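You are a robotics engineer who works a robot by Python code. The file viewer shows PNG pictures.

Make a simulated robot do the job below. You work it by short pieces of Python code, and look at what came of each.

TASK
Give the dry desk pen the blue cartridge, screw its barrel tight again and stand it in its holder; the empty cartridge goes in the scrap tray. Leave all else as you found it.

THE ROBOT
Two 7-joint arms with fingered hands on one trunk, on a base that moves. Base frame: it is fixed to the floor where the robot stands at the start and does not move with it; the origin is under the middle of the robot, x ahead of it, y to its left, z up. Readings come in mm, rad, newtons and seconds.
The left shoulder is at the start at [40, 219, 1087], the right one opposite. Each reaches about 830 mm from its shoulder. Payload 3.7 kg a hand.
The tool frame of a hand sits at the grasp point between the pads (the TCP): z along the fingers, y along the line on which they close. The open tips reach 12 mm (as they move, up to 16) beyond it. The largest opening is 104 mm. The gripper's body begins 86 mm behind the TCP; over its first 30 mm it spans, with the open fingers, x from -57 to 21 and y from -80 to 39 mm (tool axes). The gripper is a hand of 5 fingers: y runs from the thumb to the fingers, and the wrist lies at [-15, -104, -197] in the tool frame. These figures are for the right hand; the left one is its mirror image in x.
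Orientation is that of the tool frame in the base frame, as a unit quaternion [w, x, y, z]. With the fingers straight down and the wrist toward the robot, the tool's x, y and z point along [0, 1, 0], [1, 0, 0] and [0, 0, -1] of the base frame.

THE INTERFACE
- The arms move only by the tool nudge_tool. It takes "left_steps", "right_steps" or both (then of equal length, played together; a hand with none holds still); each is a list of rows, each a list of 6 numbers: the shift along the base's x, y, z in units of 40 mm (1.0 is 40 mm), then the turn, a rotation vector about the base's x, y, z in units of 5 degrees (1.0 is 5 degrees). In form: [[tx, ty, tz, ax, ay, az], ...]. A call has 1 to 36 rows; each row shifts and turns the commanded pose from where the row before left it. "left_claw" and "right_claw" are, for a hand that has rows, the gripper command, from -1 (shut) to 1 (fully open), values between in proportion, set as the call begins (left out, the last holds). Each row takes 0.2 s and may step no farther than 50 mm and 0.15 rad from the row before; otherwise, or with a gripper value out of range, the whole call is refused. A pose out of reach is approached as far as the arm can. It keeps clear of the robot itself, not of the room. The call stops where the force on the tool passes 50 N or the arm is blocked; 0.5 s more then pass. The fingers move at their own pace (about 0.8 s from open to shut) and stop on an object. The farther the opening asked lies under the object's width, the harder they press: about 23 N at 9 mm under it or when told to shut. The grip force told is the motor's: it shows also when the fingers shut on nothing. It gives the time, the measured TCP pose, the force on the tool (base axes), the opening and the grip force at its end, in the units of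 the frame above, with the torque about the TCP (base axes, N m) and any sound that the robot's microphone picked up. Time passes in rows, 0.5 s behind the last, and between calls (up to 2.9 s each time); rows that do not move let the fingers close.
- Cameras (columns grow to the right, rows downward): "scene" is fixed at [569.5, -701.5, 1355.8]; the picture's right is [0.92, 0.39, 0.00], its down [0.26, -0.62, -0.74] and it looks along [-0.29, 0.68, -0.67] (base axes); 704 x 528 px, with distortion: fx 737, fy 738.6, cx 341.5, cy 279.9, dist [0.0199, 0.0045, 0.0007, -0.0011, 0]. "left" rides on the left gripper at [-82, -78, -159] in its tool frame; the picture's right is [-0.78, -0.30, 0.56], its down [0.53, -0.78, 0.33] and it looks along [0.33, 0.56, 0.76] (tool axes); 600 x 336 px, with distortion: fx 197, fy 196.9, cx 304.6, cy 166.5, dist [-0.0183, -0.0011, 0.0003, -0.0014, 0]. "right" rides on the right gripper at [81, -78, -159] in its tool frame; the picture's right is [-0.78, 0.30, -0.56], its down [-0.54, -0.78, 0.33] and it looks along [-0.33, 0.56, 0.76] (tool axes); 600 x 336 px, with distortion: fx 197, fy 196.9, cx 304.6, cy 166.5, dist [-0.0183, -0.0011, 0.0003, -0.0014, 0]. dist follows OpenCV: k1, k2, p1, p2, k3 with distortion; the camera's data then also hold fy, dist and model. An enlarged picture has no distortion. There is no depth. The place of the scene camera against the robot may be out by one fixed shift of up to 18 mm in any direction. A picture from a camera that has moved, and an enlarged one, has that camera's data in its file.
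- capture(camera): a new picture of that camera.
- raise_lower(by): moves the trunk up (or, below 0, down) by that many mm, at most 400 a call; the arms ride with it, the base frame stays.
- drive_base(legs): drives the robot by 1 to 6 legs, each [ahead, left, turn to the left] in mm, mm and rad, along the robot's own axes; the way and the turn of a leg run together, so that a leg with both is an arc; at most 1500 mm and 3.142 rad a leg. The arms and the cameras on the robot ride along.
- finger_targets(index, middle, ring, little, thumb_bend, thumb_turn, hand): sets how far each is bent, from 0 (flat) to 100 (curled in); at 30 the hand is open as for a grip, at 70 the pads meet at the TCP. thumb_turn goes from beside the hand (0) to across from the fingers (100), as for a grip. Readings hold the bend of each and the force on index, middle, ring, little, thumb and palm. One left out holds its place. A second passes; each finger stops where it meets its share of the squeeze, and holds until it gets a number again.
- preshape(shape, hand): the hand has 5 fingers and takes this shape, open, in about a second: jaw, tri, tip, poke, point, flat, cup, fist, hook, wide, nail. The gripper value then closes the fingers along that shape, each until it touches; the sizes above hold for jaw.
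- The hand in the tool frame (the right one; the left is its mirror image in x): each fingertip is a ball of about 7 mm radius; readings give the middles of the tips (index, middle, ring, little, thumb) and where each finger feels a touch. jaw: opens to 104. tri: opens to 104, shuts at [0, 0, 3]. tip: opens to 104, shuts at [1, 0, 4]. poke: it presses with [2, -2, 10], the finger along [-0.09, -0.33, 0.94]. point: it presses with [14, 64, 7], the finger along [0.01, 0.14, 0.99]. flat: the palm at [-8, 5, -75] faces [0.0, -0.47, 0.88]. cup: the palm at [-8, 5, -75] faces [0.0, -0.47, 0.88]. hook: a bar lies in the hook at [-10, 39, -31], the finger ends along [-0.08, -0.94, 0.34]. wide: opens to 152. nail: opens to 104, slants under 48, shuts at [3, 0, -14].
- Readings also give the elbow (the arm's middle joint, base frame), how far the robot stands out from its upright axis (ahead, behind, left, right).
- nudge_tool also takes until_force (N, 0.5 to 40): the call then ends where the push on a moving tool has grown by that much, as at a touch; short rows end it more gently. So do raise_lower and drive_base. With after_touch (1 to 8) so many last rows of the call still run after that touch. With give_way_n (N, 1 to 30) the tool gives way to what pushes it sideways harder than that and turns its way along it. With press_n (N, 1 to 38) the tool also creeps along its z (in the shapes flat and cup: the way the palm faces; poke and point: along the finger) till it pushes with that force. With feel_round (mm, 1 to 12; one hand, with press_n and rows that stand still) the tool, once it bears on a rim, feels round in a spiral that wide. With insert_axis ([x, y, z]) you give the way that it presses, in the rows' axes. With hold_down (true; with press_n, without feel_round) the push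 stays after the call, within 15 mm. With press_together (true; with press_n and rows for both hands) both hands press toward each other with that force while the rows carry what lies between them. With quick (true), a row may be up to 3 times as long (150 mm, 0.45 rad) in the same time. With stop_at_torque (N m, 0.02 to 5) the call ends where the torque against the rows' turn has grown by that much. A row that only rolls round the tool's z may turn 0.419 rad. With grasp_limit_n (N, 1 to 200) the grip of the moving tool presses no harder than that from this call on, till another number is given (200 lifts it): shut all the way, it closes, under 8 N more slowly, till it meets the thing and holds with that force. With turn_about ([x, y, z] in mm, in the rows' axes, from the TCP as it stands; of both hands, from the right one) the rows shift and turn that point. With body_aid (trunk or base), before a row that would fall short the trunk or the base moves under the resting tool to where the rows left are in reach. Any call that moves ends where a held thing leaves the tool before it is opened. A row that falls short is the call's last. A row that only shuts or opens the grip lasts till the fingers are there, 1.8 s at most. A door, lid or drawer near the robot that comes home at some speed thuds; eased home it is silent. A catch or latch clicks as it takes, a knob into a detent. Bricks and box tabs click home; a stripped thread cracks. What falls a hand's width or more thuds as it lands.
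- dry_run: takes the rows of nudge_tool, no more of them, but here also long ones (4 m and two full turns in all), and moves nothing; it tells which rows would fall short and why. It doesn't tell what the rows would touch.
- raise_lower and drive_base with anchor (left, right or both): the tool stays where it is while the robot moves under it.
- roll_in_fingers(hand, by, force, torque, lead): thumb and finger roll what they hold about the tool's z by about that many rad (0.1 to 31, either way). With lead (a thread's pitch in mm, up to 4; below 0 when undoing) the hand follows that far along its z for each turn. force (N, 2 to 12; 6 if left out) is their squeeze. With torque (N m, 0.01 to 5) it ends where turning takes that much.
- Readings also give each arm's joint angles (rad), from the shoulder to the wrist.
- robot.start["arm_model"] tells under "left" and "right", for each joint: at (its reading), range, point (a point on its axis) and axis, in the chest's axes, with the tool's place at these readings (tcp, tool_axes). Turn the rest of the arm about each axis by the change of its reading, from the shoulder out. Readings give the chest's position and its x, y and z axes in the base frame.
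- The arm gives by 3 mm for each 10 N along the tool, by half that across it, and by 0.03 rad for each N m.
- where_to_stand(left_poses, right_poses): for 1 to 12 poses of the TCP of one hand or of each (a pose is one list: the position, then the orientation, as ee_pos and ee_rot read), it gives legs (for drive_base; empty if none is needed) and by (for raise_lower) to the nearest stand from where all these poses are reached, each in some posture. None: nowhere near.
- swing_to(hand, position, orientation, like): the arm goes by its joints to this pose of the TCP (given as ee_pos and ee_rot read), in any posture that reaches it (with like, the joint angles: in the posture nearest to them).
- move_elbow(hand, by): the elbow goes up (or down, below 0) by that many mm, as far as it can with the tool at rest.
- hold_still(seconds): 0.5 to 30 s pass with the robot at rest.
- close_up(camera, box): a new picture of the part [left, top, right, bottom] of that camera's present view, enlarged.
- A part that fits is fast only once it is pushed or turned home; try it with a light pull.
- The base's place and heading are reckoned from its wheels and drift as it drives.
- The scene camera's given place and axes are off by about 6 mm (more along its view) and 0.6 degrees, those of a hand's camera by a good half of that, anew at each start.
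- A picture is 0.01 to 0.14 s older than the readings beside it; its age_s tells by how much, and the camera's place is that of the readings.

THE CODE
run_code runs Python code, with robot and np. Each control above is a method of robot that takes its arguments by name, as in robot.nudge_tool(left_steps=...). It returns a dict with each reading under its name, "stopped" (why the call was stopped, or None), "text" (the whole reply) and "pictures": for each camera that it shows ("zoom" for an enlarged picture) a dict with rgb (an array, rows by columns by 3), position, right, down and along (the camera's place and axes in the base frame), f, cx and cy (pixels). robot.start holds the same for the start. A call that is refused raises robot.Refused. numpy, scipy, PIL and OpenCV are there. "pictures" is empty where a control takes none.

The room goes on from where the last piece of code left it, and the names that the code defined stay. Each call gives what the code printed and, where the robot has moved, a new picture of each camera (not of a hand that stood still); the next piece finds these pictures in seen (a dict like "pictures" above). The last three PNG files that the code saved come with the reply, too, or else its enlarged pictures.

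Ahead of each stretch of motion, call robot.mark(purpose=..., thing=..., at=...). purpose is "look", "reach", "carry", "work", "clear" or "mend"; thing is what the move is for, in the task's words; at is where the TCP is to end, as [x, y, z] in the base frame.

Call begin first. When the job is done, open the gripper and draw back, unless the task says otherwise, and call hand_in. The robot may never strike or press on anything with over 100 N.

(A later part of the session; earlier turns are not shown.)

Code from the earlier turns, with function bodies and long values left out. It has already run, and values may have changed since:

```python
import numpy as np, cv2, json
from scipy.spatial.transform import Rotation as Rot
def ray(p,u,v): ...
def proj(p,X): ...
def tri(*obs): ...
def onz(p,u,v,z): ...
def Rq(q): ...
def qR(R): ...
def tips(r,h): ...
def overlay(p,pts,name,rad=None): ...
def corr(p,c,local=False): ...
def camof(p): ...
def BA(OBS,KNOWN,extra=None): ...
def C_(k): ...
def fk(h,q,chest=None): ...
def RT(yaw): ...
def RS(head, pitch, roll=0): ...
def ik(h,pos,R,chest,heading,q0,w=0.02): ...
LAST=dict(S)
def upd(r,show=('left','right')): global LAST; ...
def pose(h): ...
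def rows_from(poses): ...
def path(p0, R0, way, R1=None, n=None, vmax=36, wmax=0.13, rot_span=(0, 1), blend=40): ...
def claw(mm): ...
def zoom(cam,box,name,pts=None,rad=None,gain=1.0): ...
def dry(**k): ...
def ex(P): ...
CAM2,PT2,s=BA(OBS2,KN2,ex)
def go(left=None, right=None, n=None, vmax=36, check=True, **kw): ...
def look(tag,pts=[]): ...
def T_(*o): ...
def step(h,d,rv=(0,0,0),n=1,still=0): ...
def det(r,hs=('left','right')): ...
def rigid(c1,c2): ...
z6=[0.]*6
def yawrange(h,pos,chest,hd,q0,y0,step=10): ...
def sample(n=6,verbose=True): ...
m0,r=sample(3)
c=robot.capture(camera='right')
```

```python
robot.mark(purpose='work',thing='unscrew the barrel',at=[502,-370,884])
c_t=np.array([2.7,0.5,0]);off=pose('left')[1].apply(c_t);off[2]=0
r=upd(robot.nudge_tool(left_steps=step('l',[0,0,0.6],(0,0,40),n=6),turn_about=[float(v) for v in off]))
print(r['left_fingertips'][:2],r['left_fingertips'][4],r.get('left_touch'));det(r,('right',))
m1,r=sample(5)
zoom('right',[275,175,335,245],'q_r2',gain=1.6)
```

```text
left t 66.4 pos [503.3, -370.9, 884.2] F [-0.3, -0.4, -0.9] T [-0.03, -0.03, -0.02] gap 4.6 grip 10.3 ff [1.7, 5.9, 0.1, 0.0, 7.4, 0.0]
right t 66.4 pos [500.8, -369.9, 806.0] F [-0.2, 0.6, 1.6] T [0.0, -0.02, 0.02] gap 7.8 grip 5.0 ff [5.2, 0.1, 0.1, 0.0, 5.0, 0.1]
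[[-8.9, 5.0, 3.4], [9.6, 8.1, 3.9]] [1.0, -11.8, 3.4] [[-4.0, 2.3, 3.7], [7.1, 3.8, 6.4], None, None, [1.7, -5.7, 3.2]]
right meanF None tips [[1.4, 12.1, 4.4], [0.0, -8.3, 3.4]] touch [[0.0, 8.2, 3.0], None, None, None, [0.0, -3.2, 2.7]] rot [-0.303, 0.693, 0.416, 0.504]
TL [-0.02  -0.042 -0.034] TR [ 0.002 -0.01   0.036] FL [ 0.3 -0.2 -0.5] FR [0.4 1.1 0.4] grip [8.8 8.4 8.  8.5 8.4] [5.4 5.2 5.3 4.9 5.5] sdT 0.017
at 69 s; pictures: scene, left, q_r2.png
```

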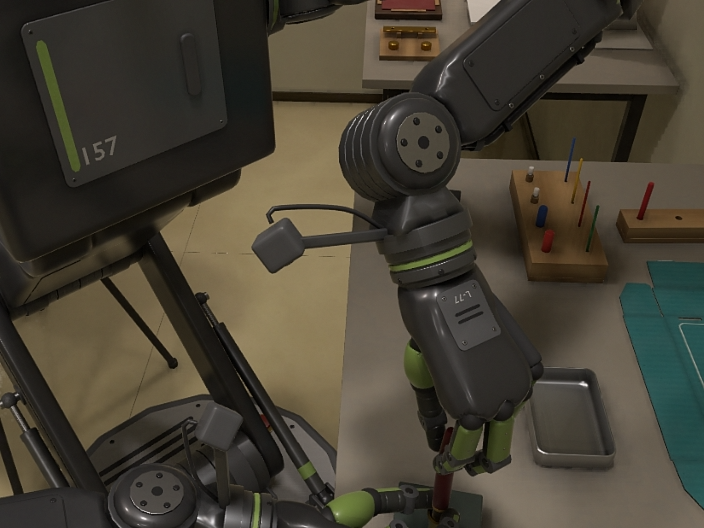

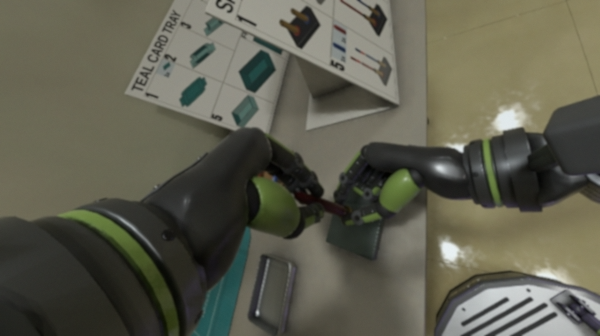

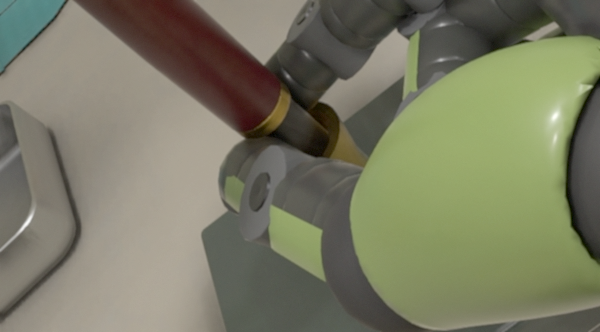

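```python
print(LAST['right_bend'])
robot.mark(purpose='work',thing='hold the pen section',at=[500.8,-369.9,806])
r=upd(robot.finger_targets(thumb_bend=78,hand='right'))
print(r['right_bend']);det(r)
m2,r=sample(2);print(r['right_finger forces'],r.get('right_touch'))
zoom('right',[275,175,335,245],'r_r2',gain=1.6)
```

```text
[65.0, 100.0, 100.0, 100.0, 68.0, 100.0]
left t 69.8 pos [503.5, -370.8, 884.3] F [1.1, -1.1, -0.3] T [-0.01, -0.07, -0.04] gap 4.7 grip 8.3 ff [3.8, 7.3, 0.0, 0.0, 6.8, 0.1]
right t 69.8 pos [500.5, -368.1, 804.9] F [-1.4, 1.8, 0.8] T [-0.01, -0.03, 0.02] gap 5.2 grip 8.6 ff [7.5, 0.1, 0.0, 0.0, 9.2, 0.0]
[64.0, 100.0, 100.0, 100.0, 68.0, 100.0]
left meanF [0.74, -0.7, -0.44] tips [[-7.8, 5.1, 3.0], [1.7, -12.0, 3.6]] touch [[-2.8, 4.0, 3.7], [6.0, 4.9, 8.8], None, None, [0.7, -6.3, 3.1]] rot [0.002, 0.891, 0.454, -0.001]
right meanF [-1.15, 1.68, 0.47] tips [[0.3, 14.0, 4.2], [1.3, -6.2, 2.4]] touch [[0.5, 9.7, 3.0], None, None, None, [1.3, -1.4, 2.0]] rot [-0.305, 0.693, 0.417, 0.503]
TL [ 0.005 -0.04  -0.025] TR [-0.025 -0.005  0.03 ] FL [ 0.9 -0.7 -0.1] FR [-1.9  2.7  0.8] grip [8.  8.4] [8.7 8.6] sdT 0.01
[7.4, 0.1, 0.1, 0.0, 9.2, 0.1] [[-0.3, 10.2, 2.2], None, None, None, [1.0, -1.4, 1.8]]
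at 71 s; pictures: scene, r_r2.png
```

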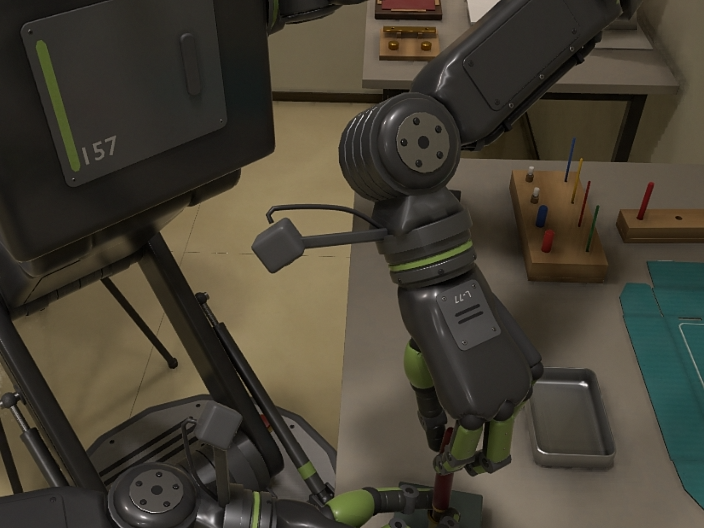

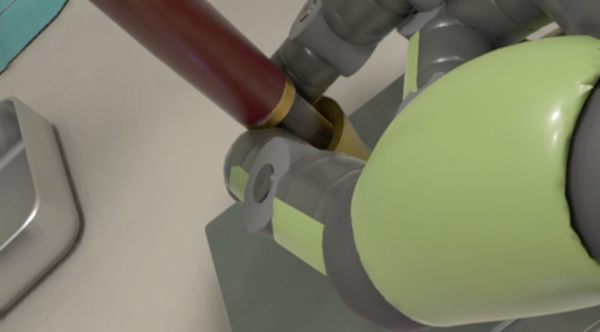

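```python
robot.mark(purpose='work',thing='unscrew the barrel',at=[504,-371,884])
r=upd(robot.nudge_tool(right_steps=step('r',[-1.5,0.4,0.3])))
off=pose('left')[1].apply(c_t);off[2]=0
r=upd(robot.nudge_tool(left_steps=step('l',[0,0,0],(0,0,25),n=5),turn_about=[float(v) for v in off]))
print(r['left_fingertips'][:2],r['left_fingertips'][4],r.get('left_touch'));det(r,('right',))
m1,r=sample(5);print(r['right_finger forces'],r.get('right_touch'))
zoom('right',[275,175,335,245],'s_r2',gain=1.6)
```

```text
left t 71.2 pos [503.4, -370.8, 884.2] F [1.1, -0.8, -0.2] T [-0.02, 0.0, -0.03] gap 4.7 grip 8.3 ff [3.8, 7.7, 0.1, 0.0, 7.2, 0.0]
right t 71.2 pos [500.0, -368.0, 805.1] F [0.0, 3.2, 0.1] T [0.01, 0.02, 0.01] gap 5.3 grip 7.7 ff [7.7, 0.0, 0.0, 0.1, 8.3, 0.1]
left t 72.6 pos [503.6, -372.3, 884.6] F [0.9, -0.4, 0.6] T [0.0, -0.02, -0.05] gap 5.1 grip 8.7 ff [3.6, 7.5, 0.0, 0.1, 7.1, 0.0]
right t 72.6 pos [498.2, -369.4, 804.8] F [-1.0, 2.0, -0.6] T [0.02, -0.03, 0.04] gap 4.8 grip 8.4 ff [8.3, 0.1, 0.0, 0.1, 8.4, 0.0]
[[-7.6, 5.4, 4.2], [9.6, 8.1, 3.9]] [1.3, -12.0, 3.2] [[-4.3, 2.6, 4.3], [6.3, 4.6, 8.3], None, None, [1.0, -6.3, 3.3]]
right meanF None tips [[0.9, 14.5, 5.5], [1.2, -5.2, 2.5]] touch [[-0.6, 10.3, 2.3], None, None, None, [0.9, -0.3, 2.4]] rot [-0.304, 0.693, 0.417, 0.504]
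TL [ 0.01  -0.048 -0.044] TR [ 0.004 -0.022  0.032] FL [ 0.7 -0.4 -0.5] FR [-0.7  2.6  0.7] grip [8.3 8.5 8.3 8.8 8.3] [7.8 8.7 8.5 8.3 8.3] sdT 0.014
[8.3, 0.0, 0.1, 0.1, 8.5, 0.0] [[0.1, 9.9, 2.9], None, None, None, [1.1, -0.3, 1.9]]
at 75 s; pictures: scene, left, s_r2.png
```

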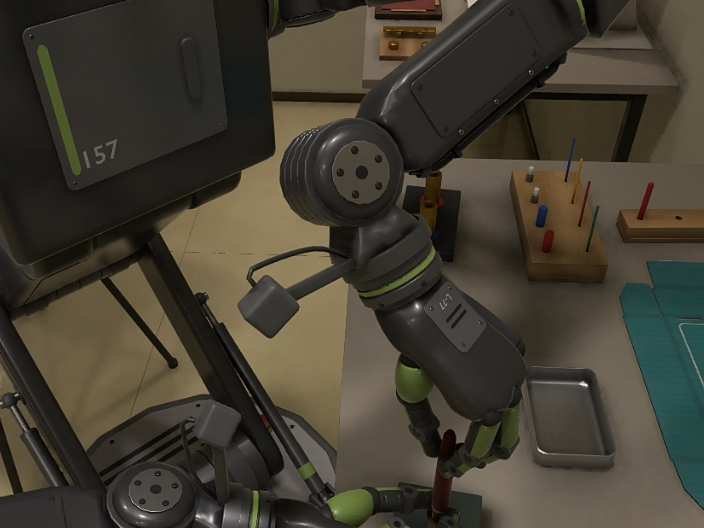

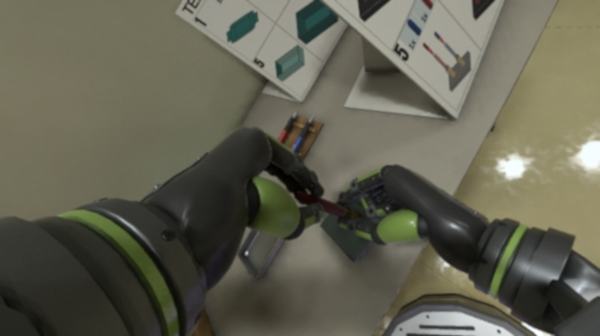

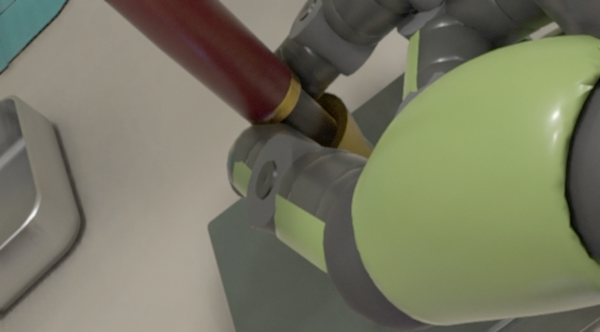

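```python
off=pose('left')[1].apply(c_t);off[2]=0
r=upd(robot.nudge_tool(left_steps=step('l',[0,0,0.4],(0,0,105),n=15),turn_about=[float(v) for v in off]))
print(r['left_fingertips'][:2],r['left_fingertips'][4],r.get('left_touch'));det(r,('right',))
m1,r=sample(4);print(r['right_finger forces'],r.get('right_touch'))
zoom('right',[275,175,335,245],'t_r2',gain=1.6)
zoom('right',[190,95,330,235],'t_r',gain=1.6)
zoom('left',[305,185,375,235],'t_l',gain=1.6)
```

```text
left t 78.6 pos [505.7, -371.3, 885.6] F [-2.1, -3.9, 2.3] T [-0.02, 0.02, -0.04] gap 3.9 grip 11.7 ff [6.4, 9.3, 0.0, 0.0, 13.7, 0.1]
right t 78.6 pos [499.8, -368.9, 804.6] F [1.4, 3.5, 0.2] T [-0.05, -0.03, 0.07] gap 0.0 grip 5.6 ff [6.5, 0.1, 0.1, 0.1, 4.6, 0.1]
[[-7.6, 5.0, 3.3], [8.9, 6.1, 3.3]] [3.3, -12.1, 2.1] [[-3.7, 1.8, 2.6], [4.6, 4.7, 5.7], None, None, [2.1, -7.5, 2.5]]
right meanF None tips [[0.1, 12.2, 4.4], [2.5, -0.5, 0.1]] touch [[1.2, 12.3, -4.6], None, None, None, [1.9, 3.1, -3.7]] rot [-0.305, 0.693, 0.416, 0.503]
TL [-0.015  0.032 -0.06 ] TR [-0.02   0.002  0.065] FL [-1.1 -3.8  2.1] FR [ 1.9  4.4 -0.1] grip [12.4 12.1 12.5 12.5] [5.6 6.1 4.8 5.6] sdT 0.022
[6.5, 0.0, 0.1, 0.0, 4.4, 0.1] [[1.2, 11.5, -4.7], None, None, None, [2.4, 2.7, -4.4]]
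at 81 s; pictures: scene, right, left, t_r2.png, t_r.png, t_l.png
```

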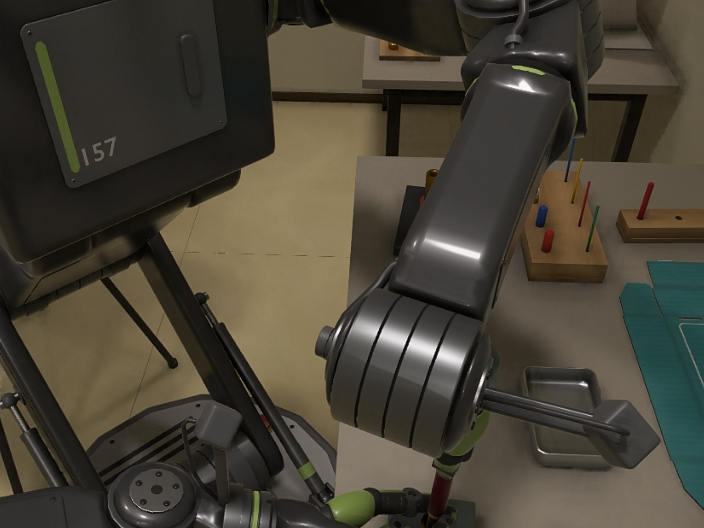

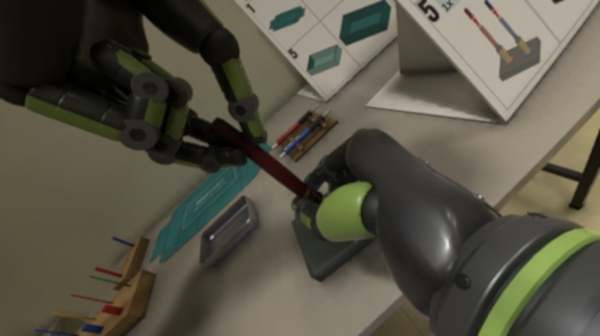

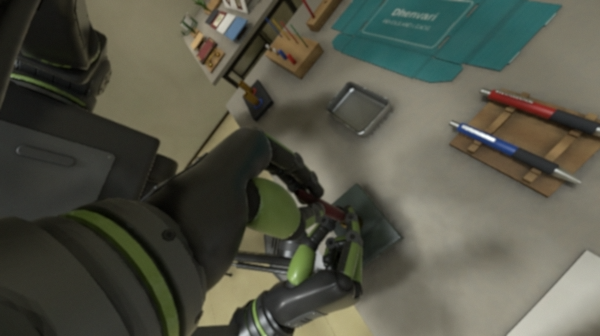

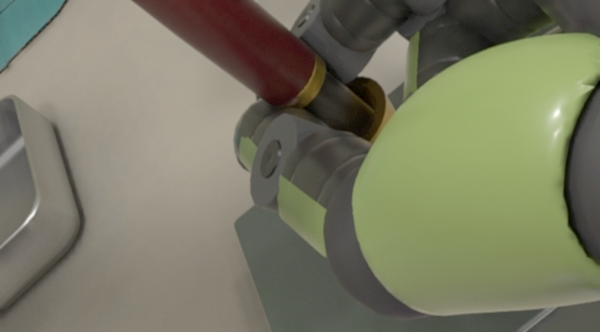

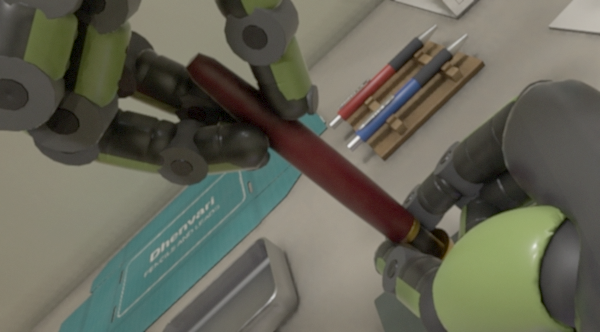

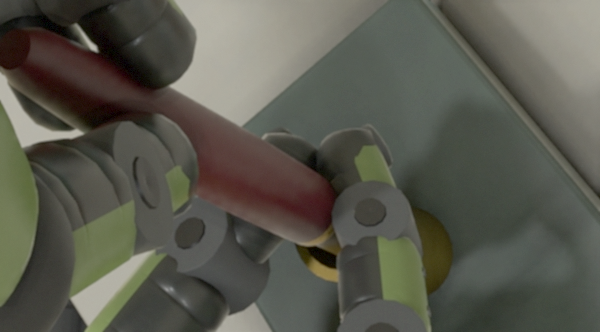

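```python
robot.mark(purpose='mend',thing='let go of the pen section',at=[498,-375,805])
r=upd(robot.nudge_tool(left_steps=[z6]+step('l',[-1,-4,0.5],n=2),right_steps=[z6]+step('r',[-2,-6,0],n=2),right_claw=claw(32)))
print(r['left_fingertips'][:2],r['left_fingertips'][4],r.get('left_touch'))
zoom('right',[275,175,345,255],'u_r2',gain=1.6)
zoom('left',[305,170,415,270],'u_l',gain=1.6)
zoom('scene',[375,460,495,528],'u_s',gain=1.6)
```

```text
left t 82.5 pos [506.4, -374.3, 885.6] F [-0.7, 0.2, 2.0] T [0.04, 0.05, -0.04] gap 3.4 grip 8.1 ff [4.0, 9.4, 0.0, 0.0, 8.0, 0.0]
right t 82.5 pos [497.6, -375.4, 807.3] F [-1.0, 0.4, 0.0] T [0.03, 0.02, -0.01] gap 33.2 grip 0.1 ff [0.0, 0.1, 0.0, 0.0, 0.0, 0.0]
[[-9.0, 6.3, 4.3], [10.2, 5.5, 3.4]] [-2.7, -11.0, 3.3] [[-4.1, 3.2, 4.5], [5.8, 3.5, 9.3], None, None, [-1.5, -6.0, 4.2]]
at 83 s; pictures: scene, right, left, u_r2.png, u_l.png, u_s.png
```

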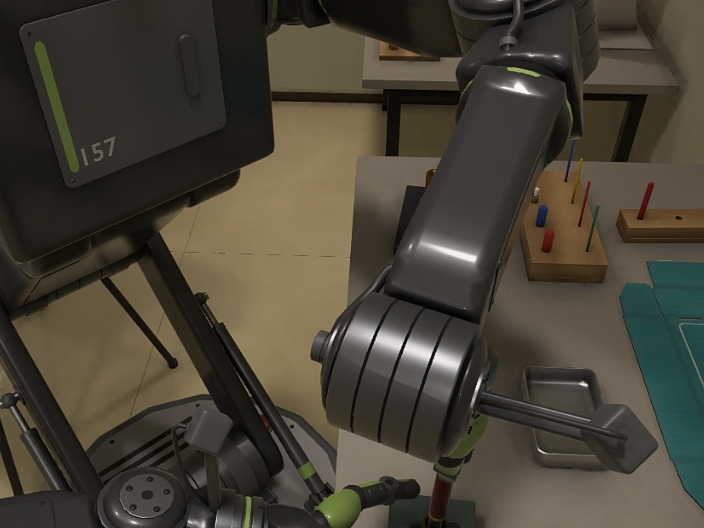

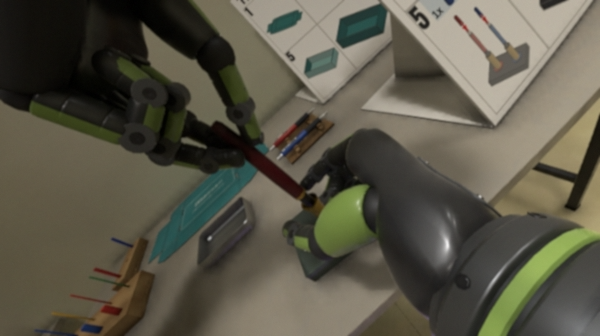

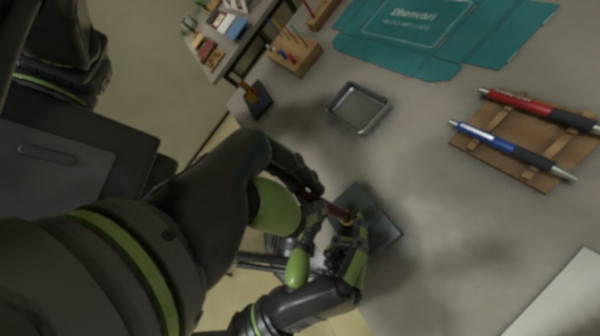

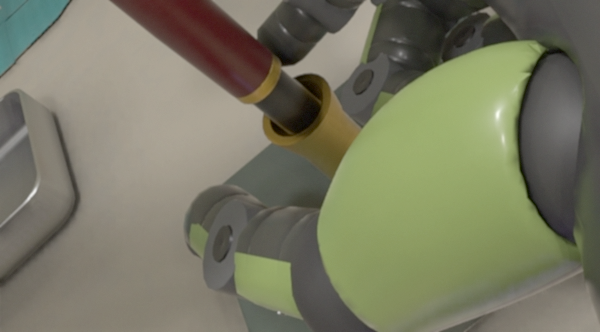

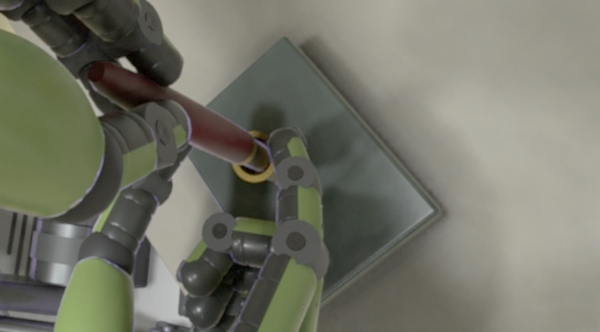

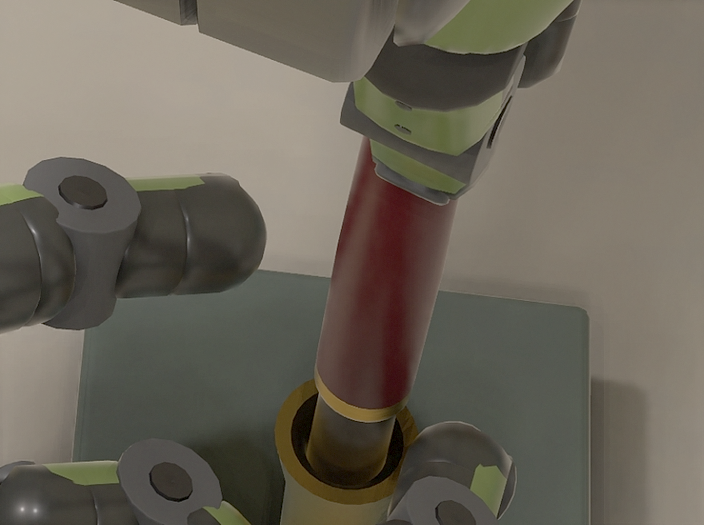

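```python
print('rim',T_(('u_r2',297,109),('u_l',254,157)),onz(C_('u_s'),345,438,796),onz(C_('u_r2'),297,109,796),onz(C_('u_l'),254,157,796))
print('corner',onz(C_('u_s'),588,309,757),onz(C_('u_s'),250,269,757))
def RA(z,yhint):
    z=np.array(z,float);z/=np.linalg.norm(z);y=np.array(yhint,float);y=y-z*(y@z);y/=np.linalg.norm(y)
    return Rot.from_matrix(np.array([np.cross(y,z),y,z]).T)
def axis(hd,up):
    a,p=np.radians([hd,up]);return np.array([np.cos(a)*np.cos(p),np.sin(a)*np.cos(p),np.sin(p)])
ch=np.array(LAST['chest position']);HD=-0.447
def rollrange(h,pos,R0,q0,stepd=12):
    q,e,pts=ik(h,pos,R0,ch,HD,q0,w=0.01)
    if e>0.3: return None
    res=[];zmin=pts[5][2];qs={0:q}
    for sgn in(-1,1):
        qq=q.copy();a=0
        while abs(a)<170:
            q2,e,pts=ik(h,pos,R0*Rot.from_rotvec([0,0,np.radians(a+sgn*stepd)]),ch,HD,qq,w=0.01)
            if e>0.3 or np.abs(q2-qq).max()>0.6: break
            a+=sgn*stepd;qq=q2;qs[a]=q2
        res.append(a)
    return res,q,qs
qLn=np.array([1.63,0.55,-1.62,2.07,-2.15,1.3,-1.86]);qRn=np.array(LAST['right_joint angles'])
for P in([480,-330,930],[520,-270,930]):
  for hd,up in((64,0),(64,25),(64,45),(45,25),(45,45),(80,25),(80,45)):
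    a=axis(hd,up);f=np.array([np.sin(np.radians(hd)),-np.cos(np.radians(hd)),0])
    qS,eS,pS=ik('right',P,RA(a,f),ch,HD,qRn,w=0.01)
    o=rollrange('left',np.array(P)+a*88,RA(-a,f),qLn)
    print(P,hd,up,'S',qS.round(1),round(eS,1),'elb',pS[3].round(),'wr',pS[5].round(),'| T',o and (o[0],o[1].round(1)))
```

```text
rim (array([ 502.7, -379.1,  797.8]), [2.1, 2.1]) [ 501.3 -380.9  796. ] [ 504.1 -380.4  796. ] [ 501.5 -376.5  796. ]
corner [ 525.3 -323.5  757. ] [ 475.4 -337.   757. ]
[480, -330, 930] 64 0 S [ 0.9  0.8 -1.4  2.2  2.5  0.4  0.1] 0.0 elb [ 104. -679.  934.] wr [ 300. -462.  915.] | T ([-36, 132], array([ 1.2,  1.3, -1.8,  2.1, -2.1, -0.4, -1.4]))
[480, -330, 930] 64 25 S [ 0.9  0.6 -1.7  1.9  1.6  0.8  1.1] 0.0 elb [ 136. -659.  920.] wr [ 311. -439.  833.] | T ([-180, 0], array([ 1.5,  1.4, -1.6,  2.3, -1.7,  0.2, -1.8]))
[480, -330, 930] 64 45 S [ 0.9  0.5 -1.8  1.7  1.5  1.2  1.4] 0.0 elb [ 175. -620.  898.] wr [ 330. -400.  780.] | T ([-180, 36], array([ 1.6,  1.2, -1.4,  2.3, -1.9,  0.8, -1.6]))
[480, -330, 930] 45 25 S [ 0.6  0.5 -1.5  2.   1.8  1.   0.6] 0.0 elb [ 116. -617.  862.] wr [ 284. -378.  833.] | T ([-168, 12], array([ 0.9,  1.1, -0.8,  1.9, -1. ,  0.7, -2.7]))
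[480, -330, 930] 45 45 S [ 0.7  0.4 -1.6  1.7  1.5  1.3  1. ] 0.0 elb [ 160. -585.  856.] wr [ 315. -347.  780.] | T ([-180, 24], array([ 1.4,  1.1, -1.2,  2. , -1.3,  0.8, -2.4]))
[480, -330, 930] 80 25 S [ 0.3  0.5 -0.8  1.8  2.8 -0.4 -0.3] 0.0 elb [  70. -577.  819.] wr [ 347. -482.  833.] | T None
[480, -330, 930] 80 45 S [ 0.2  0.2 -0.6  1.6  2.8 -0.7 -0.3] 0.0 elb [  65. -483.  779.] wr [ 355. -439.  780.] | T None
[520, -270, 930] 64 0 S [ 0.9  0.5 -1.5  2.   2.6  0.5 -0. ] 0.0 elb [ 172. -642.  923.] wr [ 340. -402.  915.] | T ([-24, 120], array([ 1.4,  1.4, -2. ,  1.9, -2.5, -0.6, -1. ]))
[520, -270, 930] 64 25 S [ 0.9  0.4 -1.6  1.8  1.7  0.7  1. ] 0.0 elb [ 180. -611.  892.] wr [ 351. -379.  833.] | T ([-180, 0], array([ 1.4,  1.5, -1.6,  2.1, -0.8,  0.3, -2.8]))
[520, -270, 930] 64 45 S [ 0.9  0.2 -1.8  1.5  1.5  1.2  1.3] 0.0 elb [ 217. -568.  885.] wr [ 370. -340.  780.] | T ([-180, 24], array([ 1.6,  1.4, -1.5,  2.2, -1.5,  0.7, -2. ]))
[520, -270, 930] 45 25 S [ 0.7  0.3 -1.5  1.8  1.8  1.   0.5] 0.0 elb [ 164. -564.  843.] wr [ 324. -318.  833.] | T ([-144, 0], array([ 0.8,  1.2, -0.8,  1.8, -0.8,  0.9, -3. ]))
[520, -270, 930] 45 45 S [ 0.7  0.2 -1.6  1.5  1.6  1.3  1. ] 0.0 elb [ 204. -529.  850.] wr [ 355. -287.  780.] | T ([-168, 12], array([ 1.4,  1.3, -1.2,  1.9, -1.1,  0.9, -2.7]))
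[520, -270, 930] 80 25 S [ 0.4  0.3 -0.9  1.7  2.8 -0.3 -0.4] 0.0 elb [ 118. -537.  809.] wr [ 387. -422.  833.] | T ([-180, 132], array([ 1.7,  1.7, -1.9,  2.4, -2.4,  0.3, -1.2]))
[520, -270, 930] 80 45 S [ 0.2  0.  -0.7  1.5  2.8 -0.6 -0.4] 0.0 elb [ 109. -444.  781.] wr [ 395. -379.  780.] | T ([-180, 36], array([ 1.8,  1.5, -1.7,  2.5, -2. ,  0.8, -1.4]))
at 83 s; pictures: none, as the robot has not moved
```

```python
for P in([480,-300,990],[500,-270,1000]):
  for hd,up in((60,55),(60,70),(60,89.9),(40,60),(40,89.9),(20,89.9)):
    a=axis(hd,up);f=np.array([np.sin(np.radians(hd)),-np.cos(np.radians(hd)),0])
    qS,eS,pS=ik('right',P,RA(a,f),ch,HD,np.array([0.9,0.5,-1.8,1.7,1.5,1.2,1.4]),w=0.01)
    o=rollrange('left',np.array(P)+a*88,RA(-a,f),qLn)
    print(P,hd,up,'S',qS.round(1),round(eS,1),'elb',pS[3].round(),'wr',pS[5].round(),'| T',o and (o[0],o[1].round(1)))
```

```text
[480, -300, 990] 60 55 S [ 0.9  0.3 -1.7  1.8  1.6  1.3  1.2] 0.0 elb [ 201. -586.  885.] wr [ 339. -335.  820.] | T ([-180, 36], array([ 1.8,  1.2, -1.3,  2.2, -1.6,  1.1, -1.8]))
[480, -300, 990] 60 70 S [ 0.8  0.2 -1.7  1.6  1.5  1.5  1.4] 0.0 elb [ 216. -539.  865.] wr [ 363. -294.  800.] | T ([-180, 48], array([ 1.9,  0.9, -1.3,  2.2, -1.6,  1.4, -1.8]))
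[480, -300, 990] 60 89.9 S [ 0.8 -0.  -1.6  1.3  1.4  1.7  1.7] 0.0 elb [ 236. -473.  855.] wr [ 397. -235.  793.] | T ([-144, 60], array([ 2. ,  0.6, -1.4,  2.1, -1.7,  1.7, -1.7]))
[480, -300, 990] 40 60 S [ 0.7  0.2 -1.6  1.7  1.5  1.5  1. ] 0.0 elb [ 205. -529.  851.] wr [ 347. -275.  812.] | T ([-156, 24], array([ 1.6,  1. , -1.2,  2. , -1.3,  1.2, -2.3]))
[480, -300, 990] 40 89.9 S [ 0.7 -0.2 -1.6  1.2  1.4  1.9  1.5] 0.0 elb [ 246. -435.  857.] wr [ 424. -211.  793.] | T ([-168, 36], array([ 1.9,  0.7, -1.3,  2.1, -1.6,  1.5, -2.1]))
[480, -300, 990] 20 89.9 S [ 0.7 -0.3 -1.4  0.9  1.2  2.   1.3] 0.0 elb [ 246. -390.  857.] wr [ 458. -197.  793.] | T ([-180, 12], array([ 1.8,  0.7, -1.2,  2. , -1.5,  1.4, -2.6]))
[500, -270, 1000] 60 55 S [ 0.9  0.2 -1.7  1.7  1.6  1.3  1.2] 0.0 elb [ 222. -559.  884.] wr [ 359. -305.  830.] | T ([-180, 36], array([ 1.8,  1.3, -1.3,  2.2, -1.5,  1.1, -2. ]))
[500, -270, 1000] 60 70 S [ 0.8  0.1 -1.7  1.5  1.5  1.4  1.4] 0.0 elb [ 235. -511.  867.] wr [ 383. -264.  810.] | T ([-180, 48], array([ 1.9,  1. , -1.3,  2.2, -1.6,  1.4, -1.9]))
[500, -270, 1000] 60 89.9 S [ 0.8 -0.2 -1.6  1.2  1.4  1.7  1.7] 0.0 elb [ 252. -440.  864.] wr [ 417. -205.  803.] | T ([-132, 48], array([ 2. ,  0.7, -1.3,  2.1, -1.6,  1.7, -1.8]))
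[500, -270, 1000] 40 60 S [ 0.8  0.  -1.6  1.6  1.5  1.5  1. ] 0.0 elb [ 225. -500.  854.] wr [ 367. -245.  822.] | T ([-144, 24], array([ 1.6,  1.1, -1.1,  1.9, -1.3,  1.2, -2.5]))
[500, -270, 1000] 40 89.9 S [ 0.8 -0.3 -1.6  1.   1.4  1.9  1.5] 0.0 elb [ 261. -399.  871.] wr [ 444. -181.  803.] | T ([-156, 36], array([ 1.9,  0.8, -1.3,  2.1, -1.6,  1.5, -2.2]))
[500, -270, 1000] 20 89.9 S [ 0.7 -0.4 -1.5  0.9  1.3  2.   1.3] 1.4 elb [ 261. -382.  873.] wr [ 463. -180.  804.] | T ([-180, 12], array([ 1.8,  0.8, -1.2,  2. , -1.4,  1.4, -2.7]))
at 83 s; pictures: none, as the robot has not moved
```

```python
robot.mark(purpose='carry',thing='desk pen',at=[506,-374,965])
RS2=RS(62,30)
tH=np.array([502.8,-379.8,792.5])-RS2.apply([0.5,0,3.8])
pL,RL=pose('left')
rl=rows_from(path(pL,RL,[pL+[0,-2,78]],None,n=9))
rr=[z6]*3+rows_from(path(*pose('right'),[tH],RS2,n=6))
print(tH,dry(left_steps=rl,right_steps=rr))
r=upd(robot.nudge_tool(left_steps=rl,right_steps=rr,right_claw=claw(36)))
print(r['left_fingertips'][:2],r['left_fingertips'][4],r.get('left_touch'));look('v')
zoom('right',[130,20,330,240],'v_r',gain=1.6)
zoom('right',[275,170,345,250],'v_r2',gain=1.6)
zoom('scene',[375,400,505,528],'v_s',gain=1.6)
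```

```text
[ 501.138 -382.926  793.967] ['every row is in reach']
left t 85.5 pos [505.8, -375.8, 964.7] F [-0.1, -0.3, -1.0] T [0.02, -0.02, 0.02] gap 4.6 grip 9.9 ff [5.9, 10.8, 0.0, 0.0, 8.8, 0.0]
right t 85.5 pos [500.4, -383.7, 792.4] F [-0.8, 0.4, 1.1] T [-0.02, 0.02, -0.02] gap 36.6 grip 0.0 ff [0.0, 0.1, 0.0, 0.0, 0.1, 0.0]
[[-8.3, 6.2, 4.1], [9.5, 7.1, 4.3]] [-0.4, -11.6, 2.6] [[-3.7, 4.3, 3.9], [4.3, 5.7, 6.2], None, None, [1.3, -5.7, 2.9]]
R tips [[524.0, -392.2, 790.6], [478.9, -369.3, 790.1]] mid [ 501.4 -380.7  790.4] L tips [[513.7, -369.1, 960.6], [506.9, -387.4, 962.1]] mid [ 510.3 -378.2  961.4]
at 86 s; pictures: scene, right, left, v_r.png, v_r2.png, v_s.png
```

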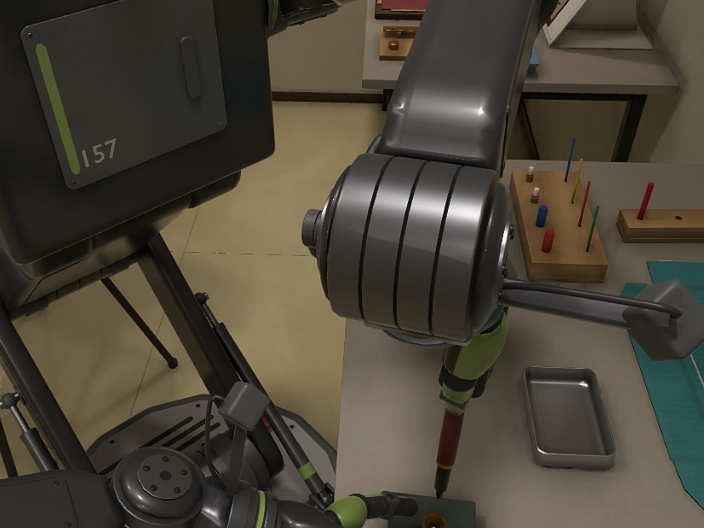

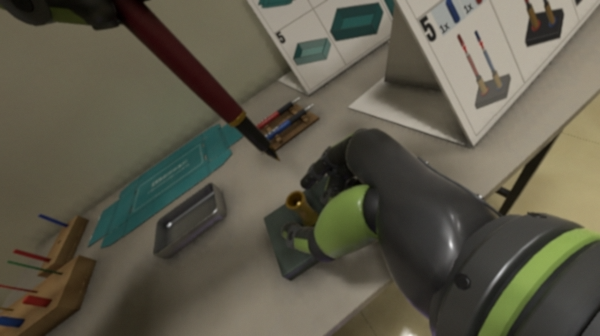

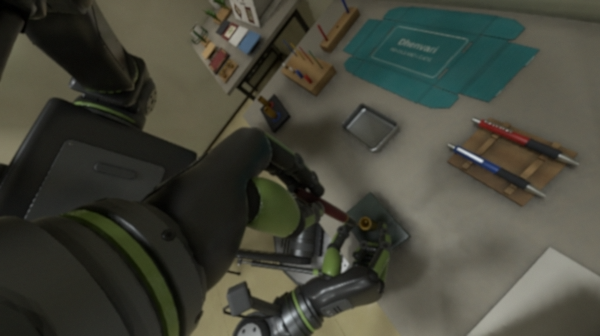

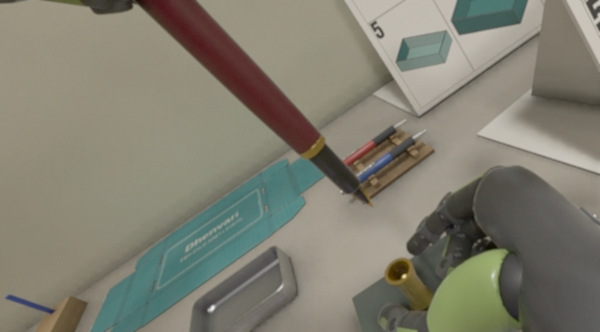

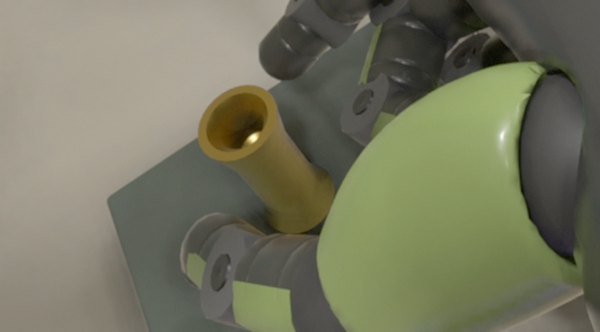

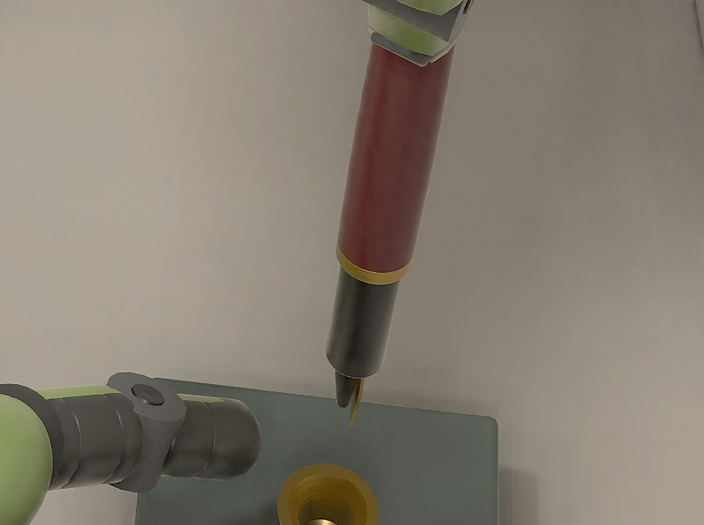

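```python
robot.mark(purpose='mend',thing='pen holder',at=[504,-350,792.5])
pR,RR=pose('right')
rr=step('r',[0.8,0.8,0])+[z6]*3+rows_from(path(pR,RR,[pR+[3.0,33,0]],None,n=6))
r=upd(robot.nudge_tool(right_steps=rr,right_claw=-1,grasp_limit_n=6))
det(r,('right',))
zoom('right',[255,170,355,280],'w_r2',gain=1.6)
zoom('scene',[375,430,505,528],'w_s',pts=[PT2[k] for k in('rim','c1','c2')],gain=1.6)
```

```text
STOPPED: stopped in row 10 (right hand): the held thing left the tool; the commanded pose is now the measured one
left t 88.1 pos [505.9, -375.5, 964.8] F [0.0, -0.7, -0.4] T [0.02, 0.01, -0.01] gap 3.6 grip 9.9 ff [4.9, 9.2, 0.0, 0.0, 8.8, 0.0]
right t 88.1 pos [505.2, -359.5, 793.7] F [1.4, 0.2, 1.7] T [0.0, -0.03, 0.05] gap 8.2 grip 4.7 ff [1.7, 0.0, 0.0, 0.1, 0.1, 0.0]
right meanF None tips [[1.9, 6.2, 2.5], [0.8, -7.4, -0.1]] touch [[-1.6, 13.2, -14.4], None, None, None, None] rot [-0.255, 0.743, 0.446, 0.428]
at 88 s; pictures: scene, right, w_r2.png, w_s.png
```

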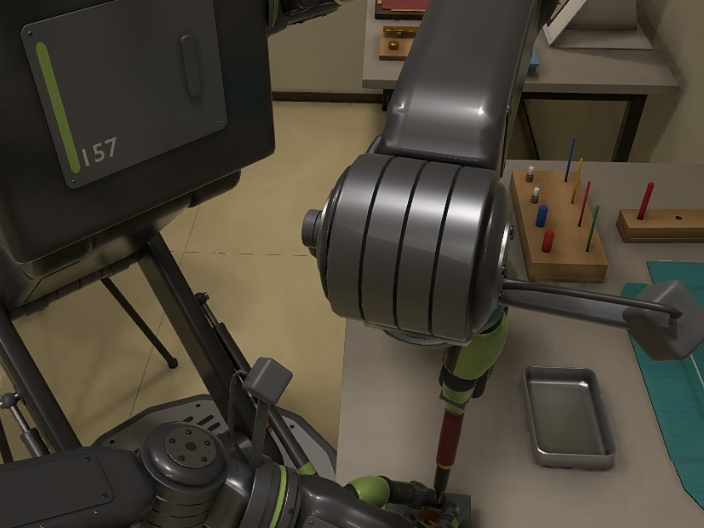

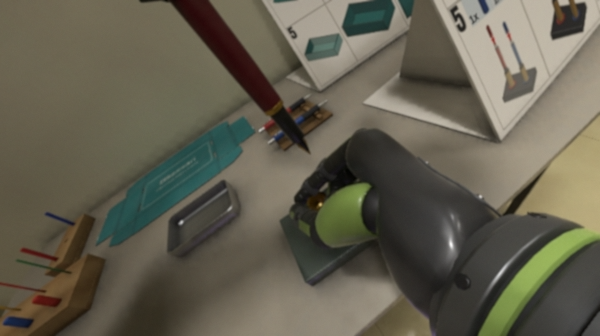

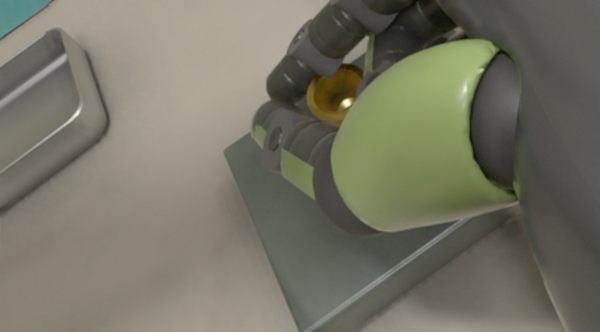

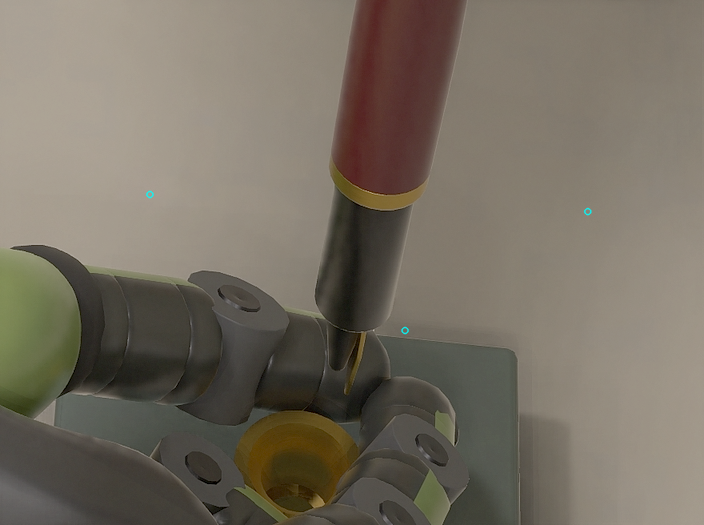

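```python
h=onz(C_('w_s'),297,460,796);print(h)
pR,RR=pose('right')
d=np.r_[np.array([504.7,-346.9])-h[:2],0]+[1.5,3,-4]
print(d)
rr=rows_from(path(pR,RR,[pR+[0.5,1,-4],pR+d],None,n=7,blend=3))
r=upd(robot.nudge_tool(right_steps=rr,right_claw=claw(8),until_force=12))
det(r,('right',))
zoom('right',[255,170,355,280],'w_r3',gain=1.6)
zoom('scene',[375,430,505,528],'w_s3',pts=[PT2[k] for k in('rim','c1','c2')],gain=1.6)
```

```text
[ 496.  -375.2  796. ]
[10.2 31.3 -4. ]
left t 92.5 pos [505.7, -375.9, 964.7] F [-0.4, -0.4, -0.5] T [-0.06, -0.01, -0.02] gap 2.3 grip 8.0 ff [6.5, 9.3, 0.1, 0.0, 7.8, 0.0]
right t 92.5 pos [515.1, -329.1, 787.9] F [0.1, -1.9, -0.6] T [0.04, -0.02, 0.03] gap 8.8 grip 0.0 ff [1.0, 2.8, 0.0, 0.0, 0.0, 0.0]
right meanF None tips [[1.1, 11.0, 4.2], [-0.7, -11.5, 3.2]] touch [[2.7, 14.2, -13.4], [-5.0, 4.8, -24.8], None, None, None] rot [-0.255, 0.744, 0.445, 0.429]
at 93 s; pictures: scene, right, w_r3.png, w_s3.png
```

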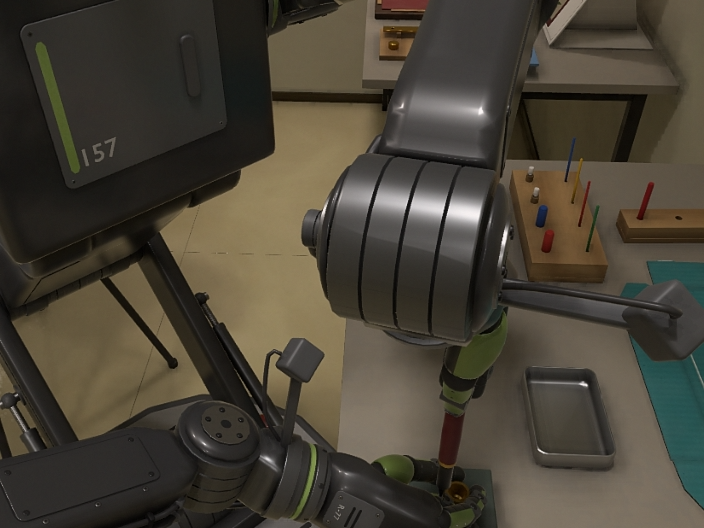

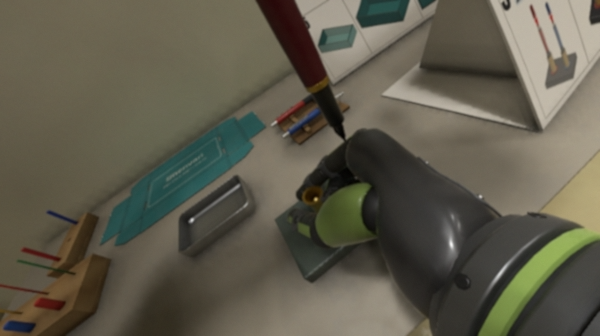

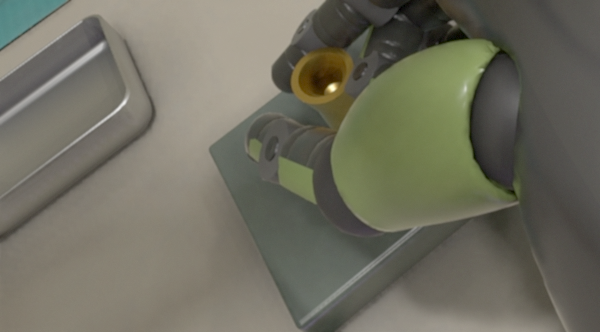

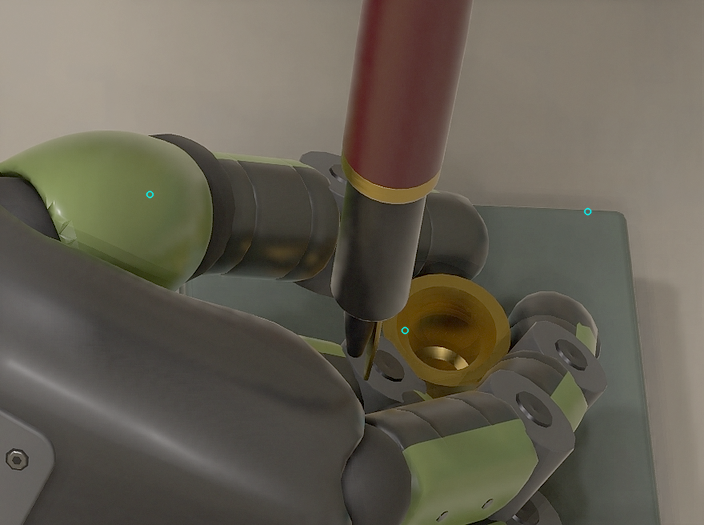

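```python
A=axis(60,50);F=np.array([np.sin(np.radians(60)),-np.cos(np.radians(60)),0])
P=np.array([480,-320,975.])
RSa=RA(A,F)
def RTa(roll): return RA(-A,F)*Rot.from_rotvec([0,0,np.radians(roll)])
pL,RL=pose('left');pR,RR=pose('right')
print('L turn',np.degrees((RTa(10)*RL.inv()).magnitude()))
PL=path(pL,RL,[pL+[0,0,45],P+A*165],RTa(10),n=28,blend=40)
back=pR-np.r_[RR.apply([0,0,1])[:2],0]/np.cos(np.radians(30))*45+[0,0,22]
PR=path(pR,RR,[back,P-A*30,P],RSa,n=24,rot_span=(0.15,0.95),blend=30)
PR=[PR[0]]*4+PR
rl,rr=rows_from(PL),rows_from(PR)
print(max(np.linalg.norm(x[3:]) for x in rl)*5*np.pi/180,max(np.linalg.norm(x[3:]) for x in rr)*5*np.pi/180)
print(dry(left_steps=rl,right_steps=rr))
qa=np.array(LAST['right_joint angles'])
for (a_,Ra),(b_,Rb) in list(zip(PL,PR))[::2]:
    nib=a_+Ra.apply([0,0,124]);qa,e,pts=ik('right',b_,Rb,ch,HD,qa)
    print('nib',nib.round(),'R',b_.round(),'nib in R',Rb.inv().apply(nib-b_).round(),'wrist',pts[5].round(),'little',(b_+Rb.apply([-50,10,-45])).round())
```

```text
L turn 136.55177240112963
0.11348942989684038 0.09715345380880738
['every row is in reach']
nib [ 506. -376.  841.] R [ 515. -329.  788.] nib in R [ 23.  14. -66.] wrist [ 339. -436.  874.] little [ 494. -390.  767.]
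nib [ 507. -377.  844.] R [ 515. -329.  788.] nib in R [ 25.  16. -68.] wrist [ 339. -436.  874.] little [ 494. -390.  767.]
nib [ 509. -381.  853.] R [ 515. -329.  788.] nib in R [ 32.  20. -74.] wrist [ 339. -436.  874.] little [ 494. -390.  767.]
nib [ 512. -387.  868.] R [ 513. -332.  790.] nib in R [ 43.  25. -82.] wrist [ 337. -440.  875.] little [ 492. -393.  769.]
nib [ 516. -389.  887.] R [ 508. -342.  795.] nib in R [ 61.  30. -79.] wrist [ 332. -449.  881.] little [ 487. -403.  774.]
nib [ 520. -384.  904.] R [ 500. -357.  805.] nib in R [ 81.  31. -57.] wrist [ 321. -468.  881.] little [ 479. -417.  781.]
nib [ 521. -377.  918.] R [ 491. -364.  827.] nib in R [ 87.  33. -27.] wrist [ 308. -482.  876.] little [ 472. -420.  794.]
nib [ 520. -369.  932.] R [ 487. -360.  850.] nib in R [81. 34. -4.] wrist [ 301. -482.  862.] little [ 471. -410.  807.]
nib [ 518. -359.  946.] R [ 483. -354.  874.] nib in R [71. 33. 16.] wrist [ 297. -475.  847.] little [ 472. -396.  821.]
nib [ 513. -348.  961.] R [ 479. -349.  897.] nib in R [57. 30. 32.] wrist [ 297. -462.  833.] little [ 473. -381.  838.]
nib [ 508. -335.  975.] R [ 475. -344.  921.] nib in R [39. 24. 45.] wrist [ 301. -442.  822.] little [ 475. -365.  856.]
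nib [ 502. -320.  989.] R [ 473. -337.  944.] nib in R [18. 17. 50.] wrist [ 309. -415.  814.] little [ 479. -348.  877.]
nib [ 497. -308.  999.] R [ 475. -329.  963.] nib in R [ 4.  9. 46.] wrist [ 321. -388.  811.] little [ 486. -331.  895.]
nib [ 494. -300. 1004.] R [ 479. -322.  972.] nib in R [ 1.  2. 42.] wrist [ 330. -371.  812.] little [ 492. -320.  905.]
nib [ 493. -297. 1006.] R [ 480. -320.  975.] nib in R [ 0. -0. 41.] wrist [ 332. -368.  814.] little [ 493. -317.  908.]
at 93 s; pictures: scene
```

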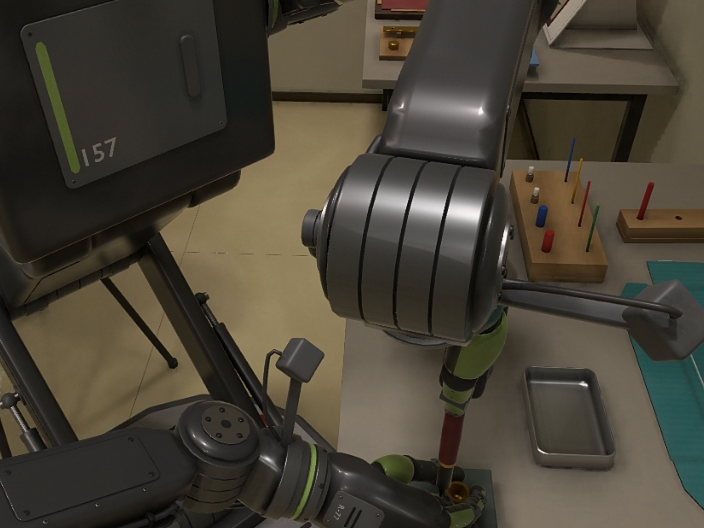

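```python
robot.mark(purpose='carry',thing='desk pen to the right hand',at=[float(v) for v in P+A*165])
r=upd(robot.nudge_tool(left_steps=rl,right_steps=rr,right_claw=claw(42)))
print(r['left_fingertips'][:2],r['left_fingertips'][4],r.get('left_touch'))
r=upd(robot.preshape(shape='tri',hand='right'))
print(r['left_joint angles'],r['right_joint angles'],r['right_fingertips'])
```

```text
left t 99.2 pos [533.3, -228.1, 1102.5] F [-0.8, -0.1, 0.3] T [0.01, 0.01, 0.02] gap 4.5 grip 8.1 ff [5.2, 7.4, 0.1, 0.1, 7.2, 0.0]
right t 99.2 pos [480.0, -319.2, 975.0] F [-0.7, -0.2, 0.2] T [0.03, 0.03, 0.01] gap 43.4 grip 0.1 ff [0.1, 0.2, 0.1, 0.0, 0.0, 0.0]
[[-9.2, 6.3, 3.8], [9.5, 7.1, 4.3]] [0.1, -11.0, 2.8] [[-4.8, 3.2, 3.6], [5.1, 5.0, 4.9], None, None, [-0.4, -5.9, 3.8]]
left t 100.1 pos [533.3, -228.0, 1102.5] F [0.5, -0.8, 0.6] T [0.02, 0.01, 0.0] gap 4.5 grip 8.4 ff [5.2, 7.3, 0.1, 0.0, 7.2, 0.0]
right t 100.1 pos [480.1, -319.1, 975.0] F [1.3, -0.7, 0.1] T [0.0, -0.03, 0.0] gap 102.0 grip 0.1 ff [0.0, 0.0, 0.1, 0.0, 0.1, 0.1]
[2.101, 1.297, -1.641, 2.094, -1.201, 0.881, -2.3] [0.607, 0.414, -1.389, 1.801, 1.339, 0.951, 1.29] [[7.2, 57.9, 2.8], [-9.3, 54.6, 4.1], [-24.6, -7.7, -55.9], [-35.9, -8.4, -61.8], [-0.4, -59.2, 1.7]]
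at 100 s; pictures: scene, right, left
```

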